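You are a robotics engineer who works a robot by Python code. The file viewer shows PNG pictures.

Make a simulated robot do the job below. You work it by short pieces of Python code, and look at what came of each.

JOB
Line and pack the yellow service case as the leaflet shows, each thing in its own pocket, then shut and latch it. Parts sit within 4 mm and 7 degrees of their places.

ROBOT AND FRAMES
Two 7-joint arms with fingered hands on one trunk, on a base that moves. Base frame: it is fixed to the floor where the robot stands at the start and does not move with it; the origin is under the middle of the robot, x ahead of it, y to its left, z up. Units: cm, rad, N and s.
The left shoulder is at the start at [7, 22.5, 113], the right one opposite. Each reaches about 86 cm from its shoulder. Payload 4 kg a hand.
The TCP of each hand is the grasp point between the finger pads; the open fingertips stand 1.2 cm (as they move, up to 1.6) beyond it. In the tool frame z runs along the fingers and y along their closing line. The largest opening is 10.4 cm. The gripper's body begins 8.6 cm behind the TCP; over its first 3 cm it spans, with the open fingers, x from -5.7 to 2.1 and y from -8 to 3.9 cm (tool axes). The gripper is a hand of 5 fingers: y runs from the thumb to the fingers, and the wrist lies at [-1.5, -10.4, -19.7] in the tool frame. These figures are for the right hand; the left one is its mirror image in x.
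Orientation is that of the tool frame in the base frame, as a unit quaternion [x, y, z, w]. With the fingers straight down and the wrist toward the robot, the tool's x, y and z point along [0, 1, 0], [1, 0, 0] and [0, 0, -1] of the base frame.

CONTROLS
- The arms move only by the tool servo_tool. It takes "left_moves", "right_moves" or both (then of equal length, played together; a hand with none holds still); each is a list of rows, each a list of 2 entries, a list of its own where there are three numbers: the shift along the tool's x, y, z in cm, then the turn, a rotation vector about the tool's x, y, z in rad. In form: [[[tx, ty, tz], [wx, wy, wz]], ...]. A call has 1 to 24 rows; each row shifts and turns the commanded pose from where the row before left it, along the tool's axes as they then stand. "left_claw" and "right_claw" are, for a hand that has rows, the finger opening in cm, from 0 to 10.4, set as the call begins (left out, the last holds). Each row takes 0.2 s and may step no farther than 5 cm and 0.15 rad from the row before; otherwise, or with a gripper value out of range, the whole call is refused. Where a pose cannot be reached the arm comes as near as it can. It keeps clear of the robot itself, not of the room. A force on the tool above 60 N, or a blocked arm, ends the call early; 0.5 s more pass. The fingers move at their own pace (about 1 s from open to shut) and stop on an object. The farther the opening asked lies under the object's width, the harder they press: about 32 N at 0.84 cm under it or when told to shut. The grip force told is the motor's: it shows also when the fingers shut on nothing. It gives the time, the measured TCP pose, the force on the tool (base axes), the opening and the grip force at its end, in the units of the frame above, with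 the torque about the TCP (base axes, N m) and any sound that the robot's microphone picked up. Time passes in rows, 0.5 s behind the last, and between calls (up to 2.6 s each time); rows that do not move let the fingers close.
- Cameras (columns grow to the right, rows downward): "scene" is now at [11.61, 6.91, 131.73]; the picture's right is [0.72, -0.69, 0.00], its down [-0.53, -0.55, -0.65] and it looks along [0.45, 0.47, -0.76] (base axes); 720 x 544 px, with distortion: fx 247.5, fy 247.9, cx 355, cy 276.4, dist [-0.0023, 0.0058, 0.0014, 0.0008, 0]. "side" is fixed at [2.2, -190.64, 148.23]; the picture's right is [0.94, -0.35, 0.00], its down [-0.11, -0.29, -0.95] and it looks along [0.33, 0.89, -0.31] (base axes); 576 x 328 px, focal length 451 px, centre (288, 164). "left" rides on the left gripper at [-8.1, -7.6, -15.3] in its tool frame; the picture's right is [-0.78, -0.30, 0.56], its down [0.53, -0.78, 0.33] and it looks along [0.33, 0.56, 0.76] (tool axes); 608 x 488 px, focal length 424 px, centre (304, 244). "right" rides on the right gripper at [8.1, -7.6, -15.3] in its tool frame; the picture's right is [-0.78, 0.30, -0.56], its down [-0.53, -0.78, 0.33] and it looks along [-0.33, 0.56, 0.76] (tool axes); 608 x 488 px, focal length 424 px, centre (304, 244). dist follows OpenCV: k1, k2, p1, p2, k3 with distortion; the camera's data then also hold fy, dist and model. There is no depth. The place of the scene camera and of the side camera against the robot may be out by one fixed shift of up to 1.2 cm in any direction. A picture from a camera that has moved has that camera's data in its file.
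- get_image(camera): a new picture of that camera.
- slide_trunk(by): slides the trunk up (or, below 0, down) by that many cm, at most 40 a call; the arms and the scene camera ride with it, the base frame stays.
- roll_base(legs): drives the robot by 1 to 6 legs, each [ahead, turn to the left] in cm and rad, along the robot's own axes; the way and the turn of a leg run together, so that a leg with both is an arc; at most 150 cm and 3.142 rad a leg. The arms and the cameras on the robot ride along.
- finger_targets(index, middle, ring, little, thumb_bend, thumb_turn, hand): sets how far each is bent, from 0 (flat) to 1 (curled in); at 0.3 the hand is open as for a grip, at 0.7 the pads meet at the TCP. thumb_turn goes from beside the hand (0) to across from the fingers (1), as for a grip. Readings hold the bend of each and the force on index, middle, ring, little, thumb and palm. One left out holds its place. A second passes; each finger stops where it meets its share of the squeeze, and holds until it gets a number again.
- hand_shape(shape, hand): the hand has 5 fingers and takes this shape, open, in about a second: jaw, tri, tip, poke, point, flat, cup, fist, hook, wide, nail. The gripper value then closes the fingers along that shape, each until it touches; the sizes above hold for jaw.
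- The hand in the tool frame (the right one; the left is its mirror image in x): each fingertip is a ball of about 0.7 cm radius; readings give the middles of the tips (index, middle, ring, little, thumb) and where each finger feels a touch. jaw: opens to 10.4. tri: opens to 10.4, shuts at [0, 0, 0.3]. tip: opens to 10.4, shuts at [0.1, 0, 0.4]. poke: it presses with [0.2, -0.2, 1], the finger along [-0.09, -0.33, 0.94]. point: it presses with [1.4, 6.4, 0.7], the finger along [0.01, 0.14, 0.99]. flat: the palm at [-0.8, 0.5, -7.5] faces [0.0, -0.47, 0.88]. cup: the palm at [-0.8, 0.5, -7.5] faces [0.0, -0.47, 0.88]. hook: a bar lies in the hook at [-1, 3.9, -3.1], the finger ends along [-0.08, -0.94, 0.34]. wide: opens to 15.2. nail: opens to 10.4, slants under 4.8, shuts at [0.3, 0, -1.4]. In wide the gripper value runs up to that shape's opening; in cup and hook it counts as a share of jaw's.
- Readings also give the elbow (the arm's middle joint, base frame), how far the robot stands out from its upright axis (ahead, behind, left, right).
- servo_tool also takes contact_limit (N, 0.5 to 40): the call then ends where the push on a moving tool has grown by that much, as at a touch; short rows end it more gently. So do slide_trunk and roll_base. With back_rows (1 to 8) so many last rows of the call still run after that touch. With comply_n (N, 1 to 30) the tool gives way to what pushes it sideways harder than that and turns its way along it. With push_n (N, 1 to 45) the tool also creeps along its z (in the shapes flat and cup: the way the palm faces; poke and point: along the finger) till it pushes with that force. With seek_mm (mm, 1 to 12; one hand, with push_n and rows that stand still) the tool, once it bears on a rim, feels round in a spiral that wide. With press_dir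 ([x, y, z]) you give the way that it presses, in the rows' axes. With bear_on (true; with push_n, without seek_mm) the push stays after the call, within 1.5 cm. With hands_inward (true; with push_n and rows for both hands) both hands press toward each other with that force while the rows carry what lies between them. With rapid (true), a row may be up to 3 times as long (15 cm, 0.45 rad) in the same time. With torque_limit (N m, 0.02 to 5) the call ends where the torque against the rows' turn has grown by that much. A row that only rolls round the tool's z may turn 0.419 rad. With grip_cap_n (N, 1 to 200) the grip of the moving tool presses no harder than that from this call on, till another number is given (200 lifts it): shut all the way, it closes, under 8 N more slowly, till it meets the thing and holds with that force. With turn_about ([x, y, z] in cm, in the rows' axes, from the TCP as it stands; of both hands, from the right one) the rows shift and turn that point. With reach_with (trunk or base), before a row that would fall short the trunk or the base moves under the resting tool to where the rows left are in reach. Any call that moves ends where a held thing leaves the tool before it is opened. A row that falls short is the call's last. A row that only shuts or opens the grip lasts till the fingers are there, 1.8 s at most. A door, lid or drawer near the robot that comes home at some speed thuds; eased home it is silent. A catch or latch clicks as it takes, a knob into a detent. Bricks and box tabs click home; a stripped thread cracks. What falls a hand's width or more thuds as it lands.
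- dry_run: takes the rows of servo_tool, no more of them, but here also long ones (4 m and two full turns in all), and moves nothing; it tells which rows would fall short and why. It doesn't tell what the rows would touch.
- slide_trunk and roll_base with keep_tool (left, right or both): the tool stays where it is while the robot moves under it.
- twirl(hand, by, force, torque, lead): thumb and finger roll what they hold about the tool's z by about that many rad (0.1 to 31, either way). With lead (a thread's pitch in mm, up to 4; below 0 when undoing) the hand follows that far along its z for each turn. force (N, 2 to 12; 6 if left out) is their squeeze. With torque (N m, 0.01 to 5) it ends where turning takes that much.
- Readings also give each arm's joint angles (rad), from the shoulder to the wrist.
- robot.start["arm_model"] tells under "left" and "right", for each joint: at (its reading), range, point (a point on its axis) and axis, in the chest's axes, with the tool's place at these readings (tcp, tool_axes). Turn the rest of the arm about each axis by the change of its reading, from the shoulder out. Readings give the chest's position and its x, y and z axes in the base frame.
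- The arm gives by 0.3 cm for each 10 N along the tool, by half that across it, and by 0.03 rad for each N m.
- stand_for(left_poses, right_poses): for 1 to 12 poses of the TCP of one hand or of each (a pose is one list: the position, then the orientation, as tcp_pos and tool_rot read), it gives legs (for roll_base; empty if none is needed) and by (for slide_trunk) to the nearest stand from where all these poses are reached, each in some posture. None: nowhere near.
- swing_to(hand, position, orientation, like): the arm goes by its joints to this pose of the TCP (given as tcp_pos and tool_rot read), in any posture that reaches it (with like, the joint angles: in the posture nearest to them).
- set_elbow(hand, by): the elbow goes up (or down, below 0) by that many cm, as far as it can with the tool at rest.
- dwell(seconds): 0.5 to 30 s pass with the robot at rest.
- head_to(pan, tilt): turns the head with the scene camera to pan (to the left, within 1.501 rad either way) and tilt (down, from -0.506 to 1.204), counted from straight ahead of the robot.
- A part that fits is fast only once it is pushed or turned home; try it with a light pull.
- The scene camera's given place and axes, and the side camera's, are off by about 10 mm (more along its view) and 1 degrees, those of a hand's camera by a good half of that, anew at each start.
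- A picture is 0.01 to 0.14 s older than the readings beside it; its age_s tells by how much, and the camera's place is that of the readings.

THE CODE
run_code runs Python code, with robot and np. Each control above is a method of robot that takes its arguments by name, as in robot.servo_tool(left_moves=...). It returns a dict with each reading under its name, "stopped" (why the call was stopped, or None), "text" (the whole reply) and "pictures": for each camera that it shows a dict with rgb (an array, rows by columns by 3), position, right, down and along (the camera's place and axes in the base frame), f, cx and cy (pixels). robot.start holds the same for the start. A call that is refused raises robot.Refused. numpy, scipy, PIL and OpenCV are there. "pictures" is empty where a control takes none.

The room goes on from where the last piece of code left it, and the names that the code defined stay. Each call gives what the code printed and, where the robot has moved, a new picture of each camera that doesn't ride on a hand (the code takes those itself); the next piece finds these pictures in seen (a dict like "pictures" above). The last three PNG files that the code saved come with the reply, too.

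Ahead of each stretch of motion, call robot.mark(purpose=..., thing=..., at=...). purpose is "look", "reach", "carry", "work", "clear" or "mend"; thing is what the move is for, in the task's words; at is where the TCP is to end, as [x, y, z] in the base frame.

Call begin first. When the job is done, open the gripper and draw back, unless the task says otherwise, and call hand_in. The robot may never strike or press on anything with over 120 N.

Request:
begin()

```text
The code runs in /workdir/runs/start0.
time_s: 0.0
left_tcp_pos: [32.28, 48.02, 107.68]
left_tool_rot: [0.707, 0.707, 0.0, 0.001]
left_contact_force: [-0.3, 0.0, -0.3]
left_ft_torque: [-0.03, 0.01, 0.01]
left_gripper_width: 10.35
left_finger_force: 0.0
left_shape: jaw
left_bend: [0.3, 0.3, 0.3, 0.3, 0.3, 0.97]
left_finger forces: [0.1, 0.0, 0.1, 0.0, 0.1, 0.1]
left_fingertips: [[-0.57, 5.8, 0.32], [1.16, 5.96, 0.35], [2.76, 6.02, 0.01], [4.3, 5.62, -1.9], [-0.02, -5.91, 0.13]]
left_joint angles: [1.143, 2.187, -0.845, 2.152, 1.92, -1.089, 0.098]
left_elbow: [-8.7, 50.34, 121.79]
right_tcp_pos: [43.36, 7.98, 105.2]
right_tool_rot: [0.708, 0.707, -0.001, 0.0]
right_contact_force: [-0.2, 0.6, -0.2]
right_ft_torque: [0.01, -0.01, -0.01]
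right_gripper_width: 10.36
right_finger_force: 0.0
right_shape: jaw
right_bend: [0.3, 0.3, 0.3, 0.3, 0.3, 0.97]
right_finger forces: [0.0, 0.0, 0.0, 0.0, 0.1, 0.0]
right_fingertips: [[0.66, 5.76, 0.25], [-1.12, 5.92, 0.37], [-2.78, 5.85, -0.04], [-4.35, 5.66, -1.84], [0.08, -5.88, 0.23]]
right_joint angles: [1.92, 0.112, -1.497, 1.895, -1.84, 1.698, -1.386]
right_elbow: [38.09, -24.42, 124.58]
trunk travel left (down, up): [-62.5, 31.5]
robot x, y, heading: [0.2, 0.26, 0.0]
stands out: [51.0, 27.0, 57.5, 30.8]
chest position: [-0.08, 0.08, 113.04]
chest axes: [[1.0, 0.0, -0.0001], [0.0, 1.0, -0.0002], [0.0001, 0.0002, 1.0]]
head pan, tilt: [0.806, 0.86]
at 0 s; pictures: scene, side
```

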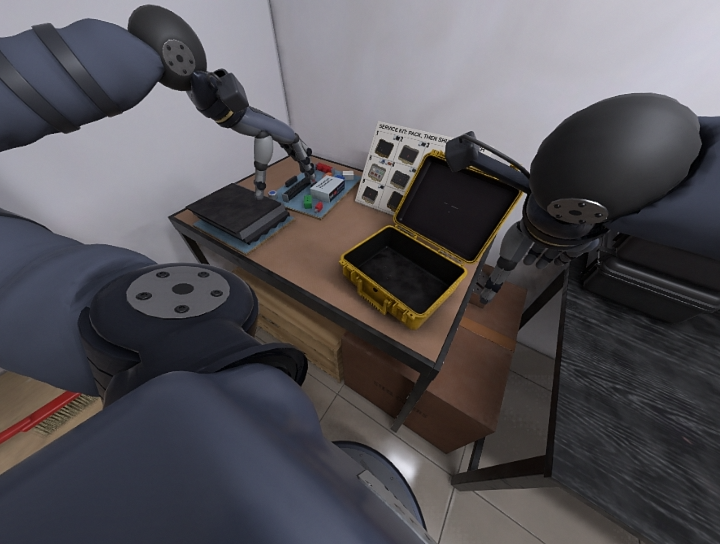

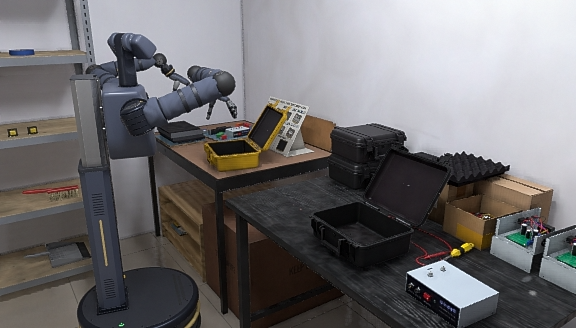

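```python
from PIL import Image
import json
print(robot.start.keys())
P={}
for c in ['scene','side','left','right']:
    r=robot.get_image(camera=c)
    p=r['pictures'][c]; P[c]=p
    print(c,{k:v for k,v in p.items() if k!='rgb'})
Image.fromarray(P['left']['rgb']).resize((1216,976),Image.LANCZOS).save('l.png')
Image.fromarray(P['right']['rgb']).resize((1216,976),Image.LANCZOS).save('r.png')
Image.fromarray(P['scene']['rgb']).crop((150,100,550,380)).resize((1600,1120),Image.LANCZOS).save('s.png')
print(robot.start['arm_model'])
```

```text
dict_keys(['stopped', 'text', 'time_s', 'left_tcp_pos', 'left_tool_rot', 'left_contact_force', 'left_ft_torque', 'left_gripper_width', 'left_finger_force', 'left_shape', 'left_bend', 'left_finger forces', 'left_fingertips', 'left_joint angles', 'left_elbow', 'right_tcp_pos', 'right_tool_rot', 'right_contact_force', 'right_ft_torque', 'right_gripper_width', 'right_finger_force', 'right_shape', 'right_bend', 'right_finger forces', 'right_fingertips', 'right_joint angles', 'right_elbow', 'trunk travel left (down, up)', 'robot x, y, heading', 'stands out', 'chest position', 'chest axes', 'head pan, tilt', 'pictures', 'arm_model'])
scene {'position': array([ 11.61,   6.91, 131.73]), 'right': array([ 7.218e-01, -6.921e-01,  1.000e-04]), 'down': array([-0.5251, -0.5478, -0.6513]), 'along': array([ 0.4508,  0.4701, -0.7589]), 'f': 247.5, 'cx': 355.0, 'cy': 276.4, 'fy': 247.9, 'dist': array([-0.0023,  0.0058,  0.0014,  0.0008,  0.    ]), 'model': 'radial', 'age_s': 0.047}
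side {'position': array([   2.2 , -190.64,  148.23]), 'right': array([ 0.9361, -0.3516,  0.    ]), 'down': array([-0.1083, -0.2884, -0.9514]), 'along': array([ 0.3345,  0.8906, -0.3081]), 'f': 450.6, 'cx': 288.0, 'cy': 164.0, 'age_s': 0.03}
left {'position': array([ 24.52,  39.81, 122.95]), 'right': array([-0.2944, -0.7759, -0.5579]), 'down': array([-0.7775,  0.5339, -0.3322]), 'along': array([ 0.5556,  0.3359, -0.7605]), 'f': 423.8, 'cx': 304.0, 'cy': 244.0, 'age_s': 0.043}
right {'position': array([ 35.81,  15.94, 120.54]), 'right': array([ 0.2955, -0.7762,  0.5571]), 'down': array([-0.7773, -0.5343, -0.3321]), 'along': array([ 0.5554, -0.3349, -0.7612]), 'f': 423.8, 'cx': 304.0, 'cy': 244.0, 'age_s': 0.04}
{'left': {'at': [1.14284, 2.1876, -0.84439, 2.15269, 1.92004, -1.08961, 0.09861], 'range': [[-1.15192, 2.96706], [-0.40143, 2.56563], [-2.56563, 2.56563], [0.03491, 2.51327], [-2.86234, 2.86234], [-2.00713, 2.00713], [-3.00197, 3.00197]], 'point': [[6.99, 15.48, 0.01], [6.99, 22.48, 0.01], [1.78, 30.55, 2.39], [-8.72, 50.26, 8.64], [1.06, 51.23, 11.03], [21.78, 49.39, 14.44], [25.1, 49.4, 10.04]], 'axis': [[0.0, -1.0, -0.0002], [0.4149, -0.0002, 0.9099], [0.5263, -0.8156, -0.2402], [0.1827, 0.3844, -0.9049], [-0.983, 0.0871, -0.1615], [-0.0782, -0.9951, -0.0604], [-0.6022, -0.0011, 0.7984]], 'slides': [False, False, False, False, False, False, False], 'tcp': [32.24, 47.92, -5.29], 'tool_axes': [[-0.0003, 1.0, 0.0012], [1.0, 0.0003, 0.0004], [0.0004, 0.0012, -1.0]]}, 'right': {'at': [1.92004, 0.11205, -1.49802, 1.8949, -1.83923, 1.69873, -1.38614], 'range': [[-1.15192, 2.96706], [-0.40143, 2.56563], [-2.56563, 2.56563], [0.03491, 2.51327], [-2.86234, 2.86234], [-2.00713, 2.00713], [-3.00197, 3.00197]], 'point': [[6.99, -15.52, 0.0], [6.99, -22.52, 0.0], [16.23, -23.63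, 3.37], [37.96, -24.23, 11.44], [37.58, -14.14, 12.08], [32.91, 6.41, 11.93], [36.21, 6.41, 7.54]], 'axis': [[0.0, -1.0, -0.0002], [0.3423, 0.0002, -0.9396], [0.9337, -0.1118, 0.3402], [-0.3491, -0.0724, 0.9343], [-0.2217, 0.9751, -0.0073], [-0.7853, -0.183, -0.5914], [0.6016, -0.0001, -0.7988]], 'slides': [False, False, False, False, False, False, False], 'tcp': [43.35, 7.91, -7.8], 'tool_axes': [[0.0005, 1.0, 0.0003], [1.0, -0.0005, -0.0003], [-0.0003, 0.0003, -1.0]]}}
at 0 s; pictures: l.png, r.png, s.png
```

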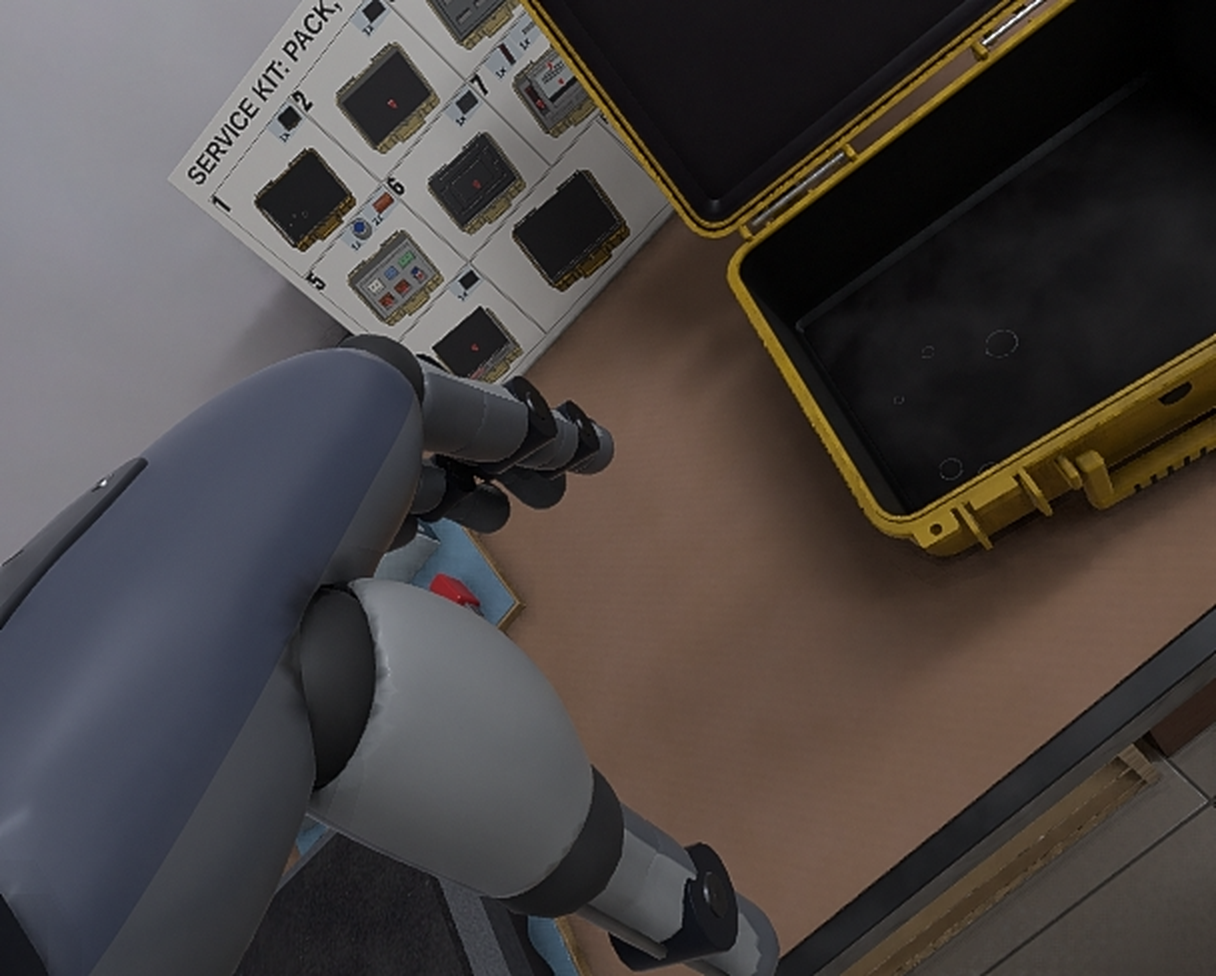

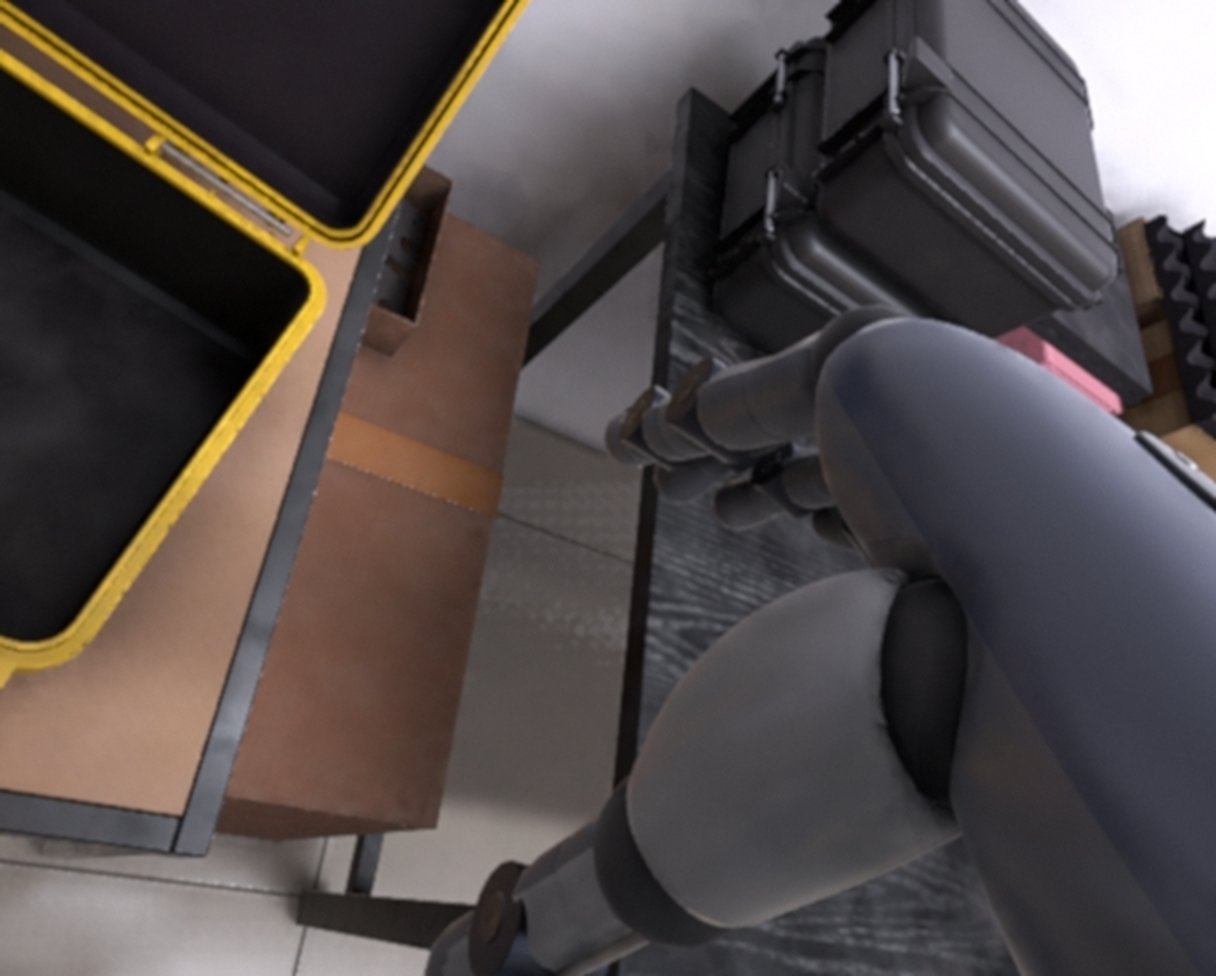

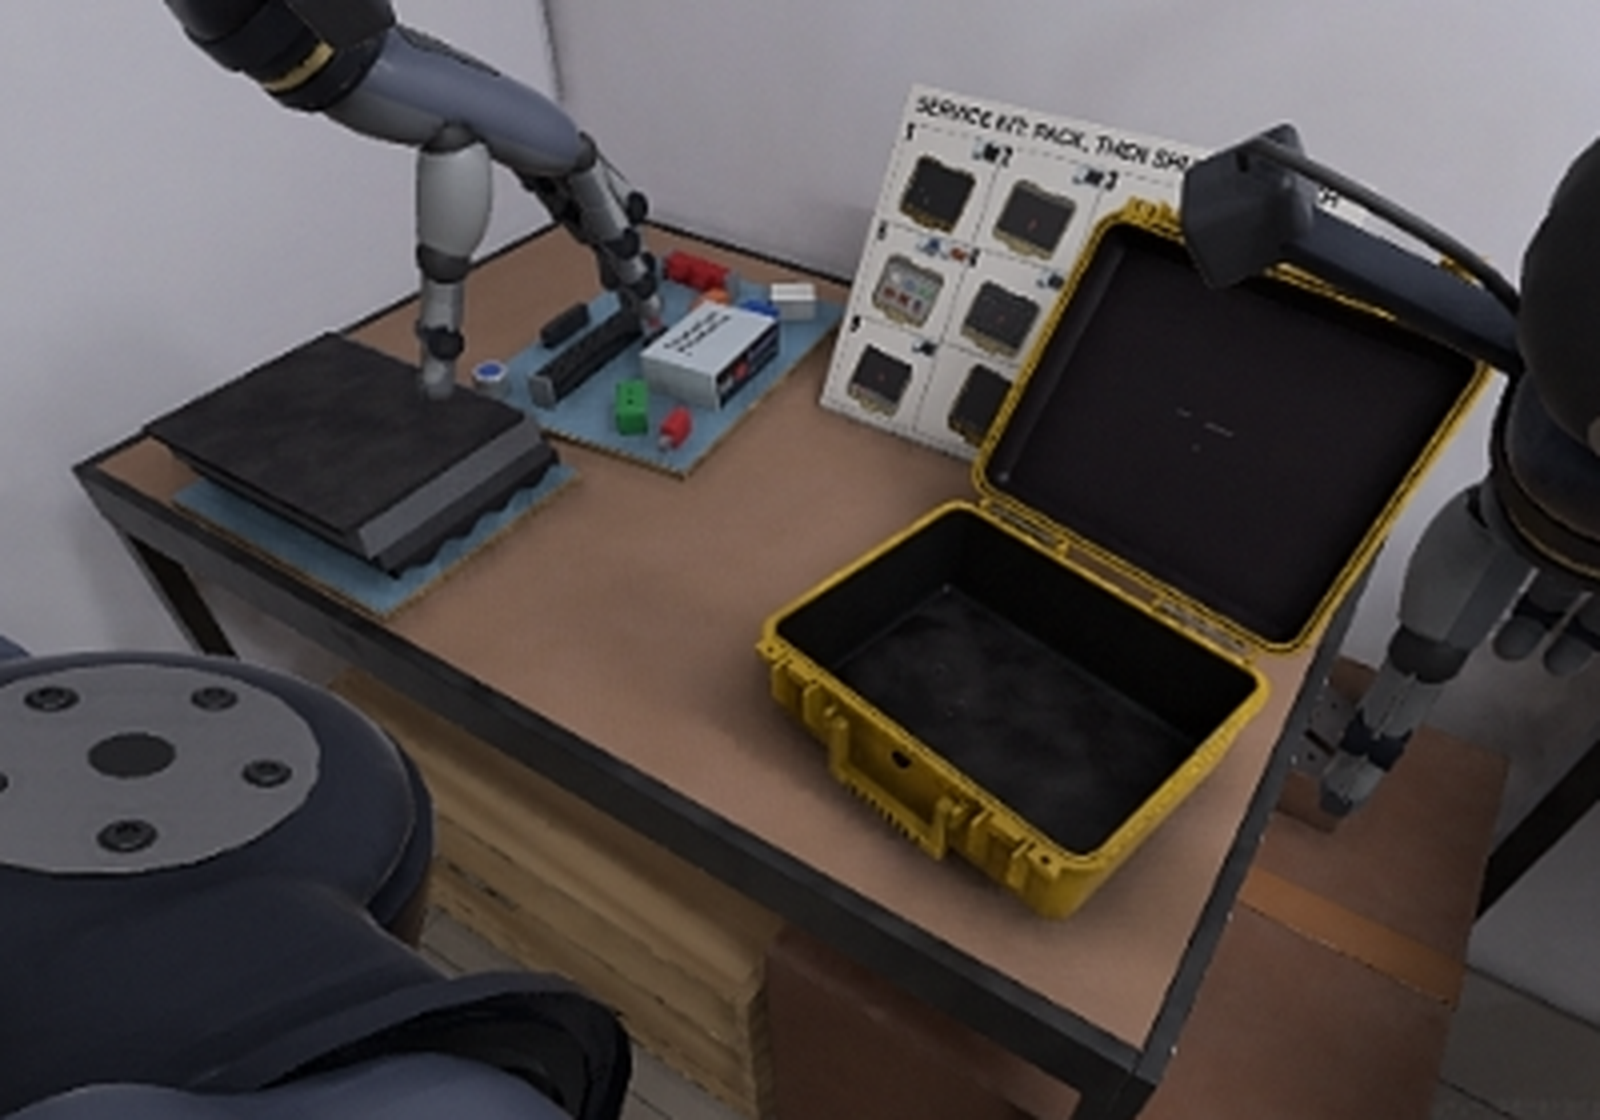

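```python
import cv2
from scipy.spatial.transform import Rotation as R
np.set_printoptions(precision=2,suppress=True,linewidth=150)
def ray(p,u,v):
    fy=p.get('fy',p['f'])
    if 'dist' in p and p['dist'] is not None:
        K=np.array([[p['f'],0,p['cx']],[0,fy,p['cy']],[0,0,1]])
        x,y=cv2.undistortPoints(np.array([[[u,v]]],float),K,np.array(p['dist'],float))[0,0]
    else:
        x,y=(u-p['cx'])/p['f'],(v-p['cy'])/fy
    d=x*np.array(p['right'])+y*np.array(p['down'])+np.array(p['along'])
    return np.array(p['position'],float),d/np.linalg.norm(d)
def onz(p,u,v,z):
    o,d=ray(p,u,v); return o+d*(z-o[2])/d[2]
def proj(p,X):
    X=np.atleast_2d(np.array(X,float))-p['position']
    c=np.stack([X@p['right'],X@p['down'],X@p['along']],1)
    fy=p.get('fy',p['f'])
    K=np.array([[p['f'],0,p['cx']],[0,fy,p['cy']],[0,0,1]])
    d=np.array(p['dist'],float) if 'dist' in p else np.zeros(5)
    uv,_=cv2.projectPoints(c,np.zeros(3),np.zeros(3),K,d)
    return uv[:,0,:].squeeze()
def tri(obs):
    A=np.zeros((3,3));b=np.zeros(3);rs=[]
    for p,u,v in obs:
        o,d=ray(p,u,v);M=np.eye(3)-np.outer(d,d);A+=M;b+=M@o;rs.append((o,M))
    X=np.linalg.solve(A,b)
    return X,[round(float(np.linalg.norm(M@(X-o))),2) for o,M in rs]
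def crop(p,box,s,name,gamma=1.0,grid=0):
    im=p['rgb'] if isinstance(p,dict) else p
    a=im.astype(float)/255
    if gamma!=1: a=a**gamma
    I=Image.fromarray((a*255).clip(0,255).astype(np.uint8)).crop(box)
    I=I.resize((int(I.width*s),int(I.height*s)),Image.BICUBIC)
    if grid:
        A=np.array(I)
        for u in range((box[0]//grid+1)*grid,box[2],grid):
            x=int((u-box[0]+0.5)*s); cv2.line(A,(x,0),(x,10),(0,255,255),1); cv2.putText(A,str(u),(x-12,22),0,0.4,(0,255,255),1)
        for v in range((box[1]//grid+1)*grid,box[3],grid):
            y=int((v-box[1]+0.5)*s); cv2.line(A,(0,y),(10,y),(0,255,255),1); cv2.putText(A,str(v),(12,y+4),0,0.4,(0,255,255),1)
        I=Image.fromarray(A)
    I.save(name)
crop(P['left'],(70,0,350,210),5,'a.png',0.8)
crop(P['side'],(140,80,350,200),7,'b.png',0.8)
crop(P['scene'],(170,140,380,265),7,'c.png',0.7)
```

```text
at 0 s; pictures: a.png, b.png, c.png
```

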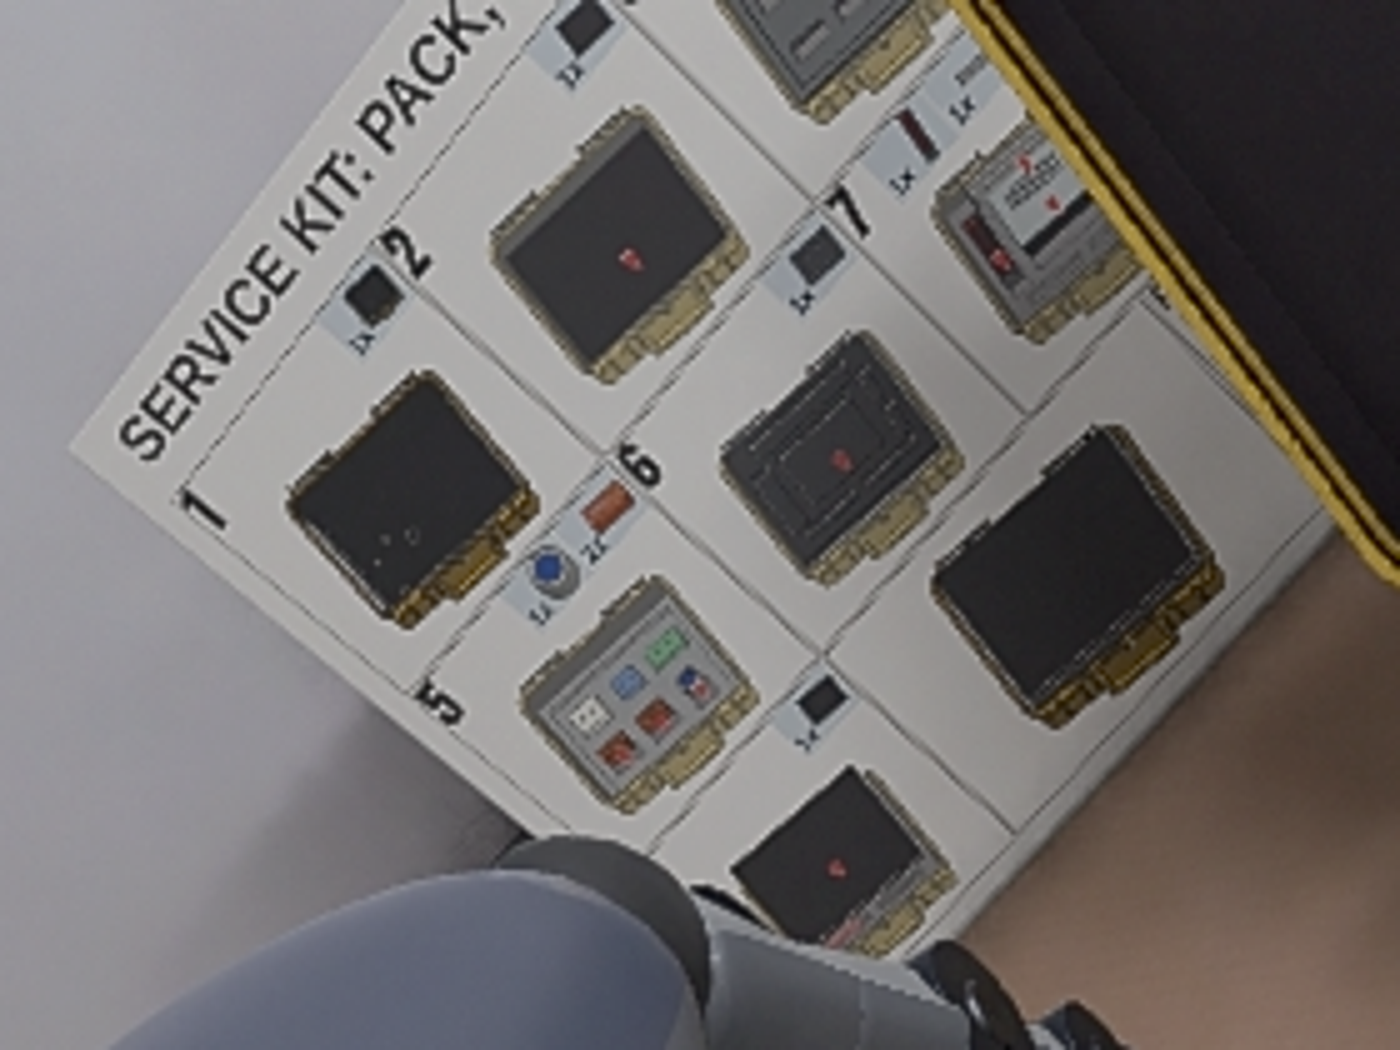

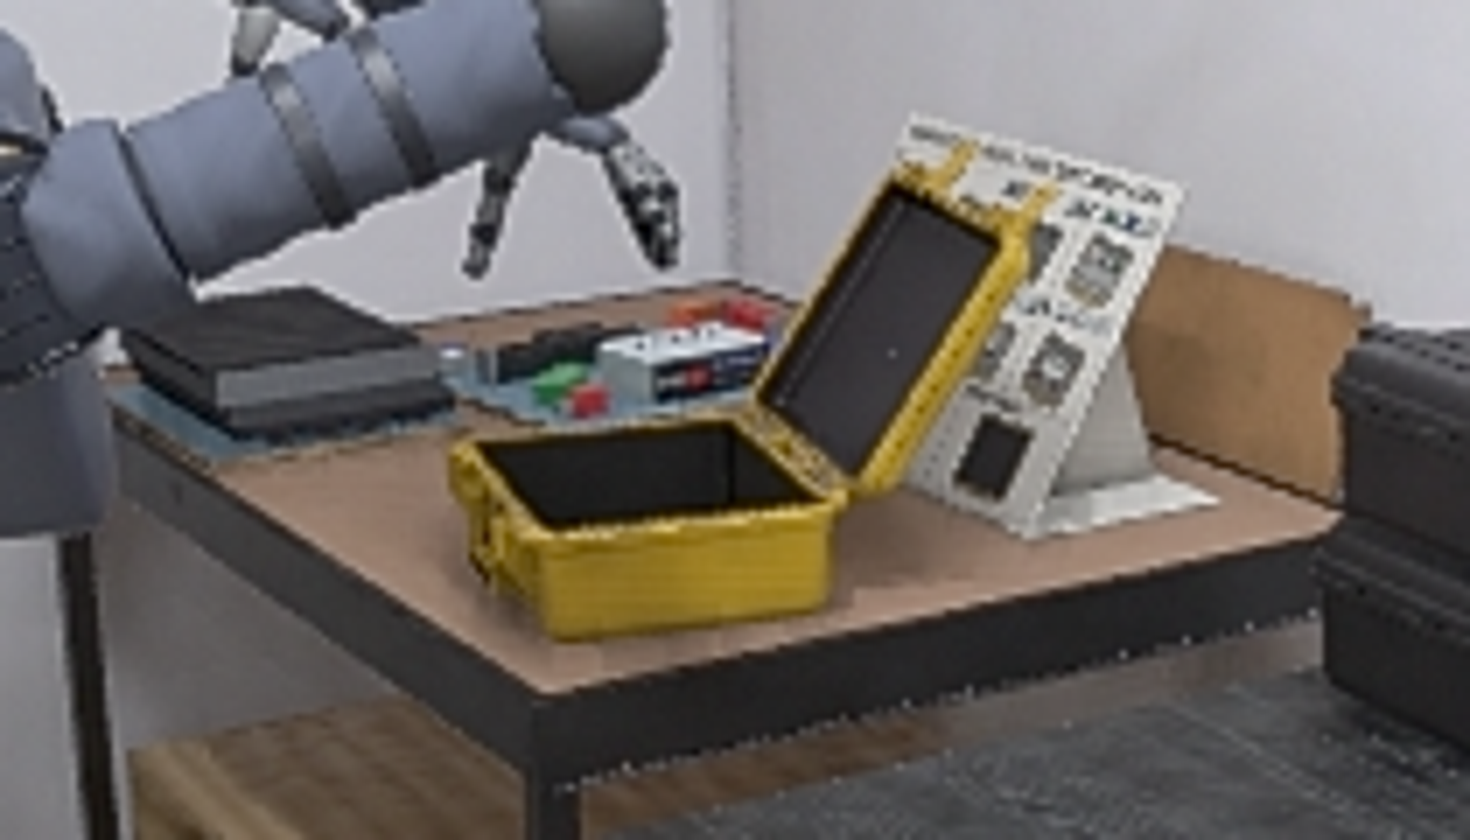

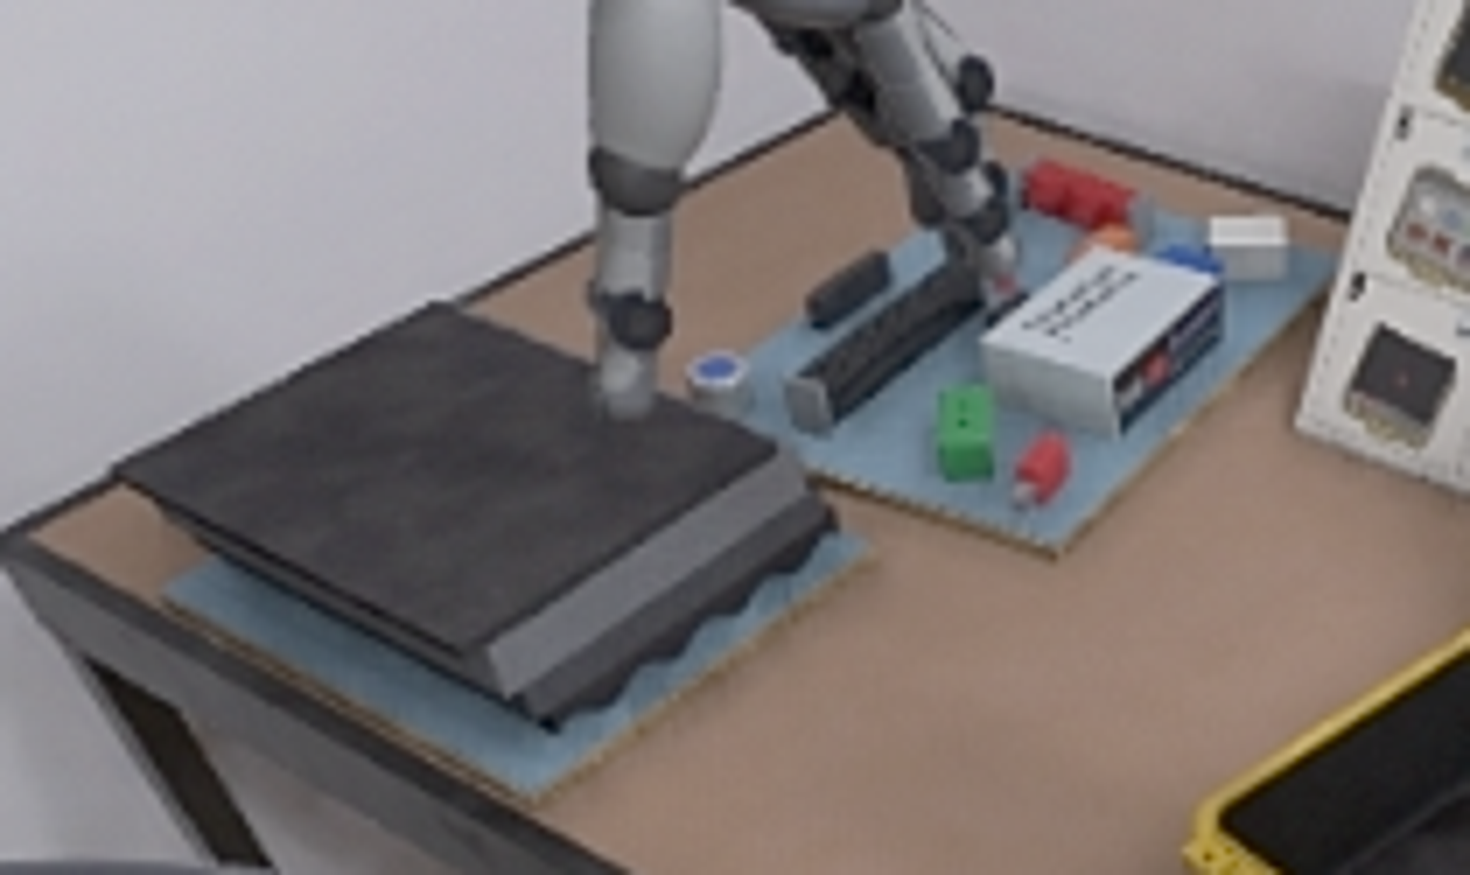

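```python
S,D,L,Rr=P['scene'],P['side'],P['left'],P['right']
def sc(x,y): return (S,150+x/4-0.375,100+y/4-0.375)
def sd(x,y): return (D,140+x/7-0.43,80+y/7-0.43)
def sc7(x,y): return (S,170+x/7-0.43,140+y/7-0.43)
def l2(x,y): return (L,x/2-.25,y/2-.25)
def r2(x,y): return (Rr,x/2-.25,y/2-.25)
print('table corner fr',tri([sc(1145,1055),sd(540,695),r2(185,818)]))
print('table back left',tri([sc7(900,82),sd(725,280)]))
print('leaflet TL',tri([sc(913,87),sd(912,115),l2(168,180)]))
print('case rim BL',tri([sc(958,503),sd(738,412),l2(733,258)]))
print('case rim BR',tri([sc(1270,683),sd(845,495),r2(322,285)]))
print('case rim FL',tri([sc(765,628),sd(455,445),l2(893,532)]))
print('case rim FR',tri([sc(1075,868),sd(545,537),r2(55,660)]))
print('foam top',tri([sc7(435,302),sd(315,287)]),tri([sc7(470,648),sd(215,370)]),tri([sc7(778,440),sd(420,343)]))
print('mat',tri([sc7(540,795),sd(212,460)]),tri([sc7(1057,552),l2(522,605)]))
```

```text
table corner fr (array([40.51,  9.89, 75.43]), [0.22, 0.83, 0.63])
table back left (array([ 85.46, 127.4 ,  75.74]), [1.29, 1.29])
leaflet TL (array([ 89.6 ,  75.59, 100.56]), [1.04, 1.57, 0.54])
case rim BL (array([63.54, 44.28, 83.68]), [1.04, 1.79, 0.97])
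case rim BR (array([64.26, 18.2 , 83.63]), [1.01, 1.97, 0.98])
case rim FL (array([41.92, 44.01, 84.15]), [0.12, 0.54, 0.59])
case rim FR (array([42.75, 18.05, 83.84]), [0.6, 1.15, 0.63])
foam top (array([ 39.55, 102.73,  84.24]), [0.95, 0.95]) (array([27.11, 73.39, 84.46]), [0.8, 0.8]) (array([45.43, 78.78, 83.92]), [0.57, 0.57])
mat (array([26.39, 71.22, 77.43]), [0.45, 0.45]) (array([54.37, 70.02, 76.61]), [0.21, 0.21])
at 0 s; pictures: none, as the robot has not moved
```

```python
for n,o in dict(FR=sc(1150,1062),FL=sc(72,470),BL=sc7(900,82),FR2=r2(207,850),e1=l2(790,976),e2=l2(1216,622)).items(): print(n,onz(*o,75.5))
for n,o in dict(m1FL=sc7(162,590),m1FR=sc7(540,795),m1BR=sc7(875,545),m2FR=sc7(1057,548),m2BR=sc7(1340,255),fTFL=sc7(113,470)).items(): print(n,onz(*o,76),onz(*o,84))
for n,o in dict(green=sc7(965,440),red=sc7(1042,470),round=sc7(718,390),white=sc7(1248,245),torch=sc7(1080,195),box=sc7(1100,340),blk=sc7(848,290),long=sc7(890,340)).items(): print(n,onz(*o,77.5))
print('leaflet BL',tri([sc(820,403),l2(440,445)]), onz(*sc(820,403),75.5))
print('leaflet BR',onz(*sd(1030,538),75.5))
print('lid TL',tri([sc(1108,215),sd(893,165)]),'lid TR',tri([sc(1495,360),sd(1025,230)]))
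# floor things
for n,o in dict(leg=(S,393,430),leg2=(S,452,483),box1=(S,445,453),box2=(S,345,385),base=(S,380,450)).items(): print(n,onz(*o,0))
for n,o in dict(shelfpost=(D,97,262),tableleg=(D,158,238),base=(D,140,310)).items(): print(n,onz(*o,0))
crop(D,(0,0,330,328),4,'a.png',0.8)
def topview(p,z,x0,x1,y0,y1,s=10):
    xs=np.arange(x1,x0,-1/s);ys=np.arange(y1,y0,-1/s)
    X,Y=np.meshgrid(xs,ys,indexing='ij')
    W=np.stack([X.ravel(),Y.ravel(),np.full(X.size,z)],1)-p['position']
    c=np.stack([W@p['right'],W@p['down'],W@p['along']],1)
    x=c[:,0]/c[:,2];y=c[:,1]/c[:,2]
    if 'dist' in p:
        k1,k2,p1,p2,k3=p['dist'];r2_=x*x+y*y;rad=1+k1*r2_+k2*r2_**2
        x,y=x*rad+2*p1*x*y+p2*(r2_+2*x*x),y*rad+p1*(r2_+2*y*y)+2*p2*x*y
    u=x*p['f']+p['cx'];v=y*p.get('fy',p['f'])+p['cy']
    u[c[:,2]<=0]=-10
    return cv2.remap(p['rgb'],u.reshape(X.shape).astype(np.float32),v.reshape(X.shape).astype(np.float32),cv2.INTER_CUBIC)
Image.fromarray(topview(S,76,0,110,0,140,9)).save('b.png')
```

```text
FR [40.1   9.48 75.5 ]
FL [ 14.37 112.05  75.5 ]
BL [ 83.68 125.69  75.5 ]
FR2 [39.05  8.41 75.5 ]
e1 [26.53 60.93 75.5 ]
e2 [33.21 34.48 75.5 ]
m1FL [ 19.55 100.48  76.  ] [18.41 87.05 84.  ]
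m1FR [26.31 72.82 76.  ] [24.2  63.36 84.  ]
m1BR [48.48 77.99 76.  ] [43.19 67.78 84.  ]
m2FR [55.32 71.04 76.  ] [49.05 61.84 84.  ]
m2BR [88.37 83.04 76.  ] [77.35 72.11 84.  ]
fTFL [ 21.72 113.41  76.  ] [20.27 98.12 84.  ]
green [56.67 80.65 77.5 ]
red [57.95 75.4  77.5 ]
round [49.49 94.63 77.5 ]
white [82.98 85.98 77.5 ]
torch [79.53 98.7  77.5 ]
box [68.81 83.61 77.5 ]
blk [61.33 98.96 77.5 ]
long [59.8  92.29 77.5 ]
leaflet BL (array([81.74, 80.3 , 67.59]), [0.01, 0.01]) [73.08 71.25 75.5 ]
leaflet BR [85.27 32.56 75.5 ]
lid TL (array([ 78.04,  45.73, 101.98]), [1.48, 1.48]) lid TR (array([ 78.97,  18.35, 101.76]), [1.61, 1.61])
leg [38.47  9.84  0.  ]
leg2 [ 41.75 -18.75   0.  ]
box1 [ 48.27 -11.3    0.  ]
box2 [35.83 39.54  0.  ]
base [28.63  8.9   0.  ]
shelfpost [-22.51  90.53   0.  ]
tableleg [ 17.09 110.92   0.  ]
base [ 0.26 28.84  0.  ]
at 0 s; pictures: a.png, b.png
```

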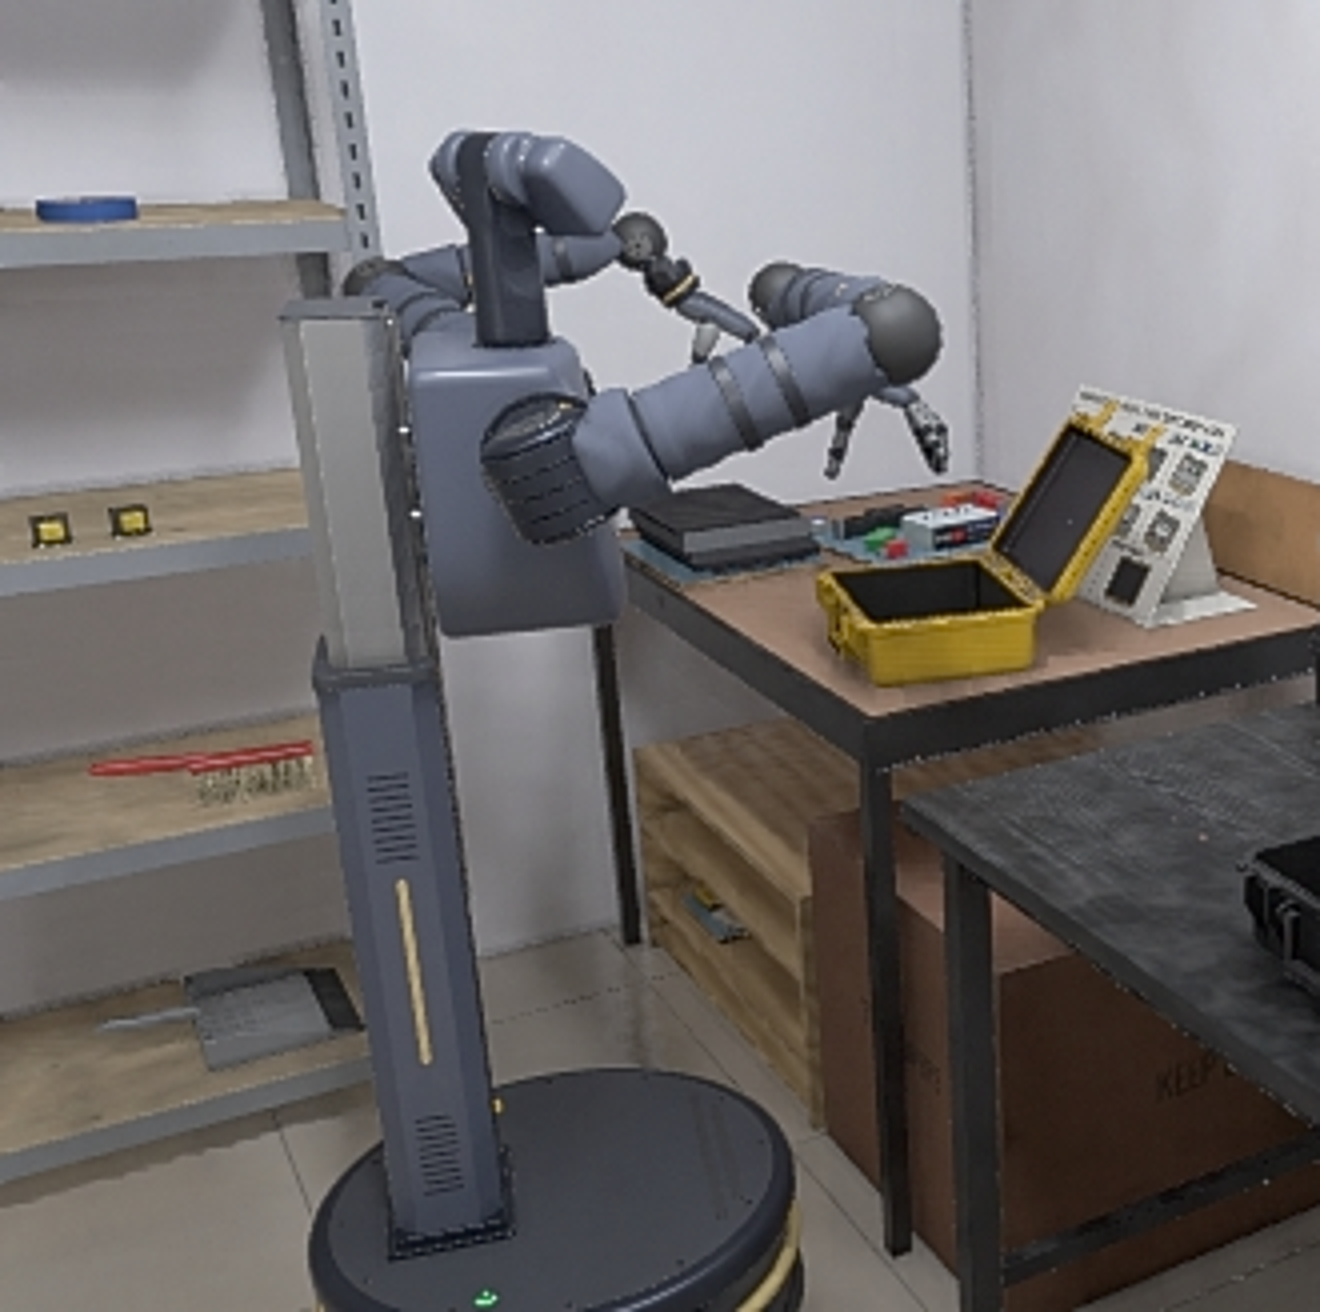

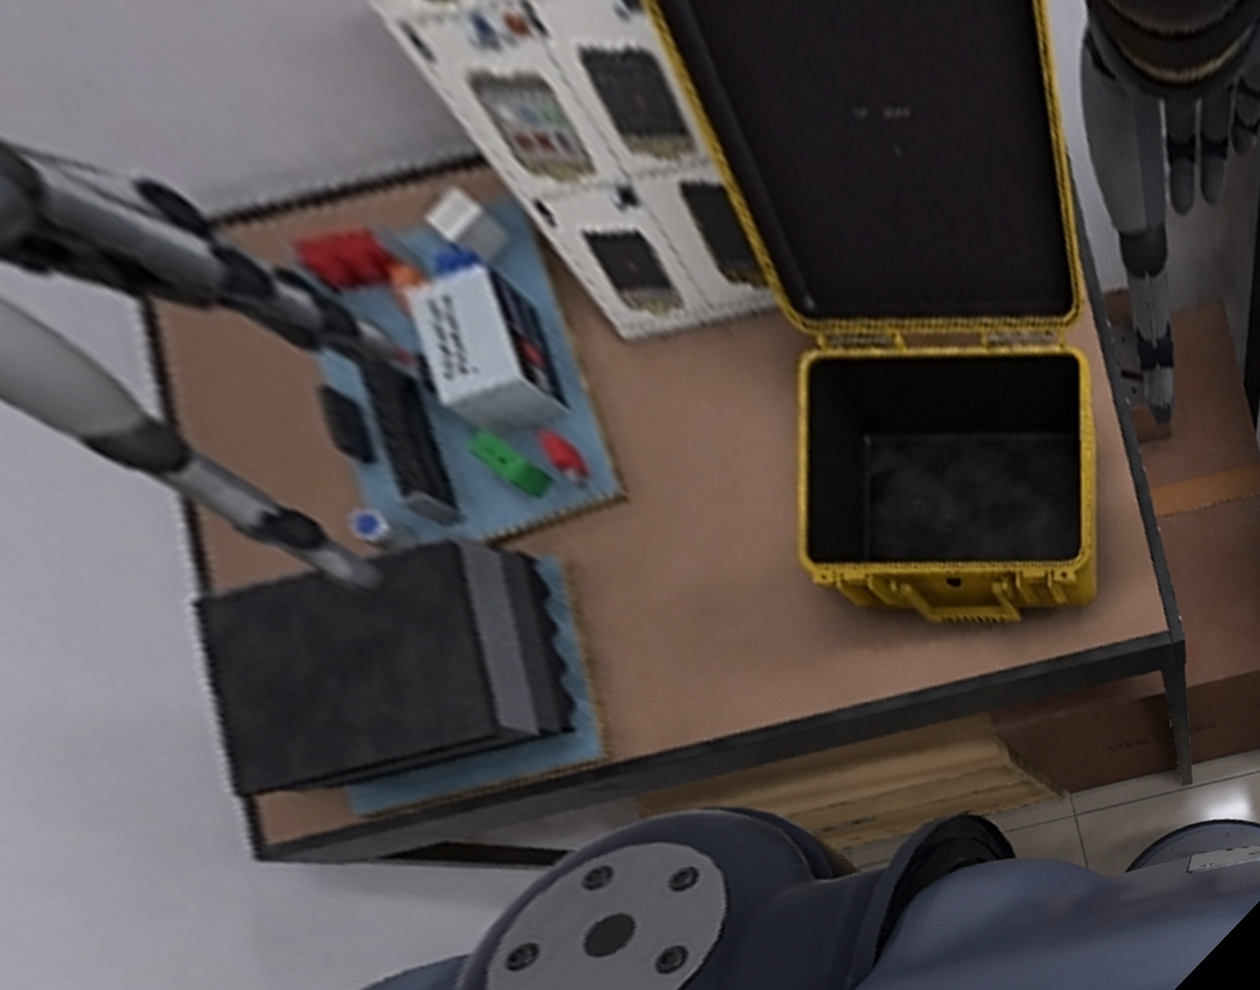

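```python
from scipy.optimize import least_squares
AM=robot.start['arm_model']
def fk(h,q):
    m=AM[h]; Rm=np.eye(3); t=np.zeros(3); pts=[]
    for i in range(7):
        p=np.array(m['point'][i]);a=np.array(m['axis'][i]);a=a/np.linalg.norm(a)
        pts.append(Rm@p+t)
        Ri=R.from_rotvec(a*(q[i]-m['at'][i])).as_matrix()
        t=t+Rm@(p-Ri@p); Rm=Rm@Ri
    return Rm@np.array(m['tcp'])+t, Rm@np.array(m['tool_axes']).T, np.array(pts)
def ik(h,pos,Rt,chest,head,q0,w=0.02):
    Rc=R.from_euler('z',head).as_matrix()
    p=Rc.T@(np.array(pos)-chest); Rl=Rc.T@Rt
    rg=np.array(AM[h]['range'])
    q0=np.clip(q0,rg[:,0]+.03,rg[:,1]-.03)
    def f(q):
        a,b,_=fk(h,q); return np.r_[a-p,20*R.from_matrix(b@Rl.T).as_rotvec(),w*(q-q0)]
    s=least_squares(f,q0,bounds=(rg[:,0]+.02,rg[:,1]-.02))
    pts=fk(h,s.x)[2]@Rc.T+chest
    return s.x,np.linalg.norm(s.fun[:6]),pts
def Rdown(yaw,pitch=0,roll=0):
    # yaw: direction of tool y (thumb->fingers); pitch>0 lifts fingers' z toward tool y (forward)
    B=np.array([[0,1,0],[1,0,0],[0,0,-1.]]).T
    return R.from_euler('z',yaw,degrees=True).as_matrix()@B@R.from_euler('x',-pitch,degrees=True).as_matrix()@R.from_euler('y',roll,degrees=True).as_matrix()
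print(Rdown(0,30))
qL=np.array(robot.start['left_joint angles']);qR=np.array(robot.start['right_joint angles'])
print(fk('left',qL)[:2])
print('brush',tri([(D,77.5,187.5),(S,70,394)]))
for n,(u,v) in dict(a=(0,291),b=(92,266)).items(): print(onz(D,u,v,10),onz(D,u,v,15))
for c,hd in [((0,55),-20),((0,55),-35),((-2,62),-35)]:
  print(c,hd)
  for n,(p,y) in dict(white=((83,86,78),10),white2=((83,86,78),55),torch=((79,99,78),14),case=((53,31,78),0),case2=((53,31,78),-90),foam=((33,88,84),14),foam2=((33,88,84),-76)).items():
    q,e,pts=ik('left',p,Rdown(y),np.array([*c,105]),np.radians(hd),np.array([1.1,1.0,-0.8,1.5,1.9,-1,0.1]))
    print('  ',n,round(e,2),q,pts[3])
```

```text
[[ 0.    0.87  0.5 ]
 [ 1.    0.    0.  ]
 [ 0.    0.5  -0.87]]
(array([32.26, 47.93, -5.3 ]), array([[-0.,  1.,  0.],
       [ 1.,  0.,  0.],
       [ 0.,  0., -1.]]))
brush (array([-27.58,  73.77,  58.98]), [2.76, 2.76])
[-68.4  57.4  10. ] [-65.85  48.43  15.  ]
[-23.47  67.69  10.  ] [-22.54  58.34  15.  ]
(0, 55) -20
   white 0.0 [ 1.23  0.94 -1.13  0.86  1.03 -0.97  0.5 ] [41.84 90.84 98.71]
   white2 0.0 [ 1.37  0.72 -1.36  0.63  0.79 -1.3   1.32] [ 45.34  83.95 100.29]
   torch 0.0 [ 1.12  1.15 -1.05  0.86  1.17 -0.91  0.33] [37.51 96.54 99.35]
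   case 0.0 [ 1.26  0.07 -1.4   1.45  0.59 -1.72  1.6 ] [44.08 63.42 95.16]
   case2 0.0 [ 1.24  0.31 -1.28  1.37  1.38 -1.05 -0.26] [45.69 71.12 95.11]
   foam 5.84 [ 1.46  2.55 -1.57  2.49  1.44 -0.94  0.55] [ -3.3  101.59 107.96]
   foam2 0.0 [ 1.47  2.38 -1.59  2.28  2.18 -1.19 -1.23] [  1.59 104.19 107.16]
(0, 55) -35
   white 0.0 [ 0.91  1.4  -1.    1.1   1.17 -0.89  0.59] [ 42.31  92.19 101.48]
   white2 0.0 [ 1.09  1.21 -1.08  0.98  0.77 -1.37  1.39] [46.05 87.08 99.71]
   torch 0.0 [ 0.8   1.61 -1.12  1.01  1.54 -0.7   0.37] [ 38.42  95.88 105.22]
   case 0.0 [ 1.15  0.42 -1.27  1.73  0.56 -1.87  1.67] [48.67 62.59 93.03]
   case2 0.0 [ 1.13  0.71 -1.17  1.66  1.31 -1.06 -0.1 ] [49.83 71.98 94.42]
   foam 8.86 [ 2.16  2.55 -1.48  2.49  1.3  -1.99  0.62] [12.25 98.48 90.63]
   foam2 3.63 [ 0.74  2.55 -1.72  2.11  2.84 -0.96 -2.02] [ 15.46  96.22 124.09]
(-2, 62) -35
   white 0.0 [ 1.01  1.25 -1.    1.07  1.02 -0.99  0.69] [43.05 95.52 99.63]
   white2 0.0 [ 1.22  1.04 -1.17  0.88  0.74 -1.42  1.44] [46.67 89.01 99.42]
   torch 0.0 [ 0.85  1.52 -1.04  1.1   1.28 -0.81  0.59] [ 38.17 101.43 103.45]
   case 0.0 [ 1.26  0.24 -1.35  1.4   0.61 -1.74  1.64] [45.51 63.35 95.63]
   case2 0.0 [ 1.22  0.5  -1.23  1.37  1.34 -1.03 -0.18] [47.87 71.7  95.32]
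   foam 8.96 [ 2.    2.55 -1.57  2.49  1.38 -1.7   0.72] [  8.68 106.59  94.12]
   foam2 2.5 [ 0.7   2.55 -1.58  2.33  2.84 -0.72 -1.86] [ 14.35 102.61 125.03]
at 0 s; pictures: none, as the robot has not moved
```

```python
robot.mark(purpose="look",thing="room for the base beside the shelf",at=[32.3,48.0,107.7])
r=robot.head_to(pan=1.5,tilt=0.75)
S2=robot.get_image(camera='scene')['pictures']['scene']
crop(S2,(0,0,720,544),2,'a.png',0.8,grid=50)
print(S2['position'],S2['along'])
```

```text
[  5.77  10.27 132.83] [ 0.05  0.73 -0.68]
at 1 s; pictures: scene, side, a.png
```

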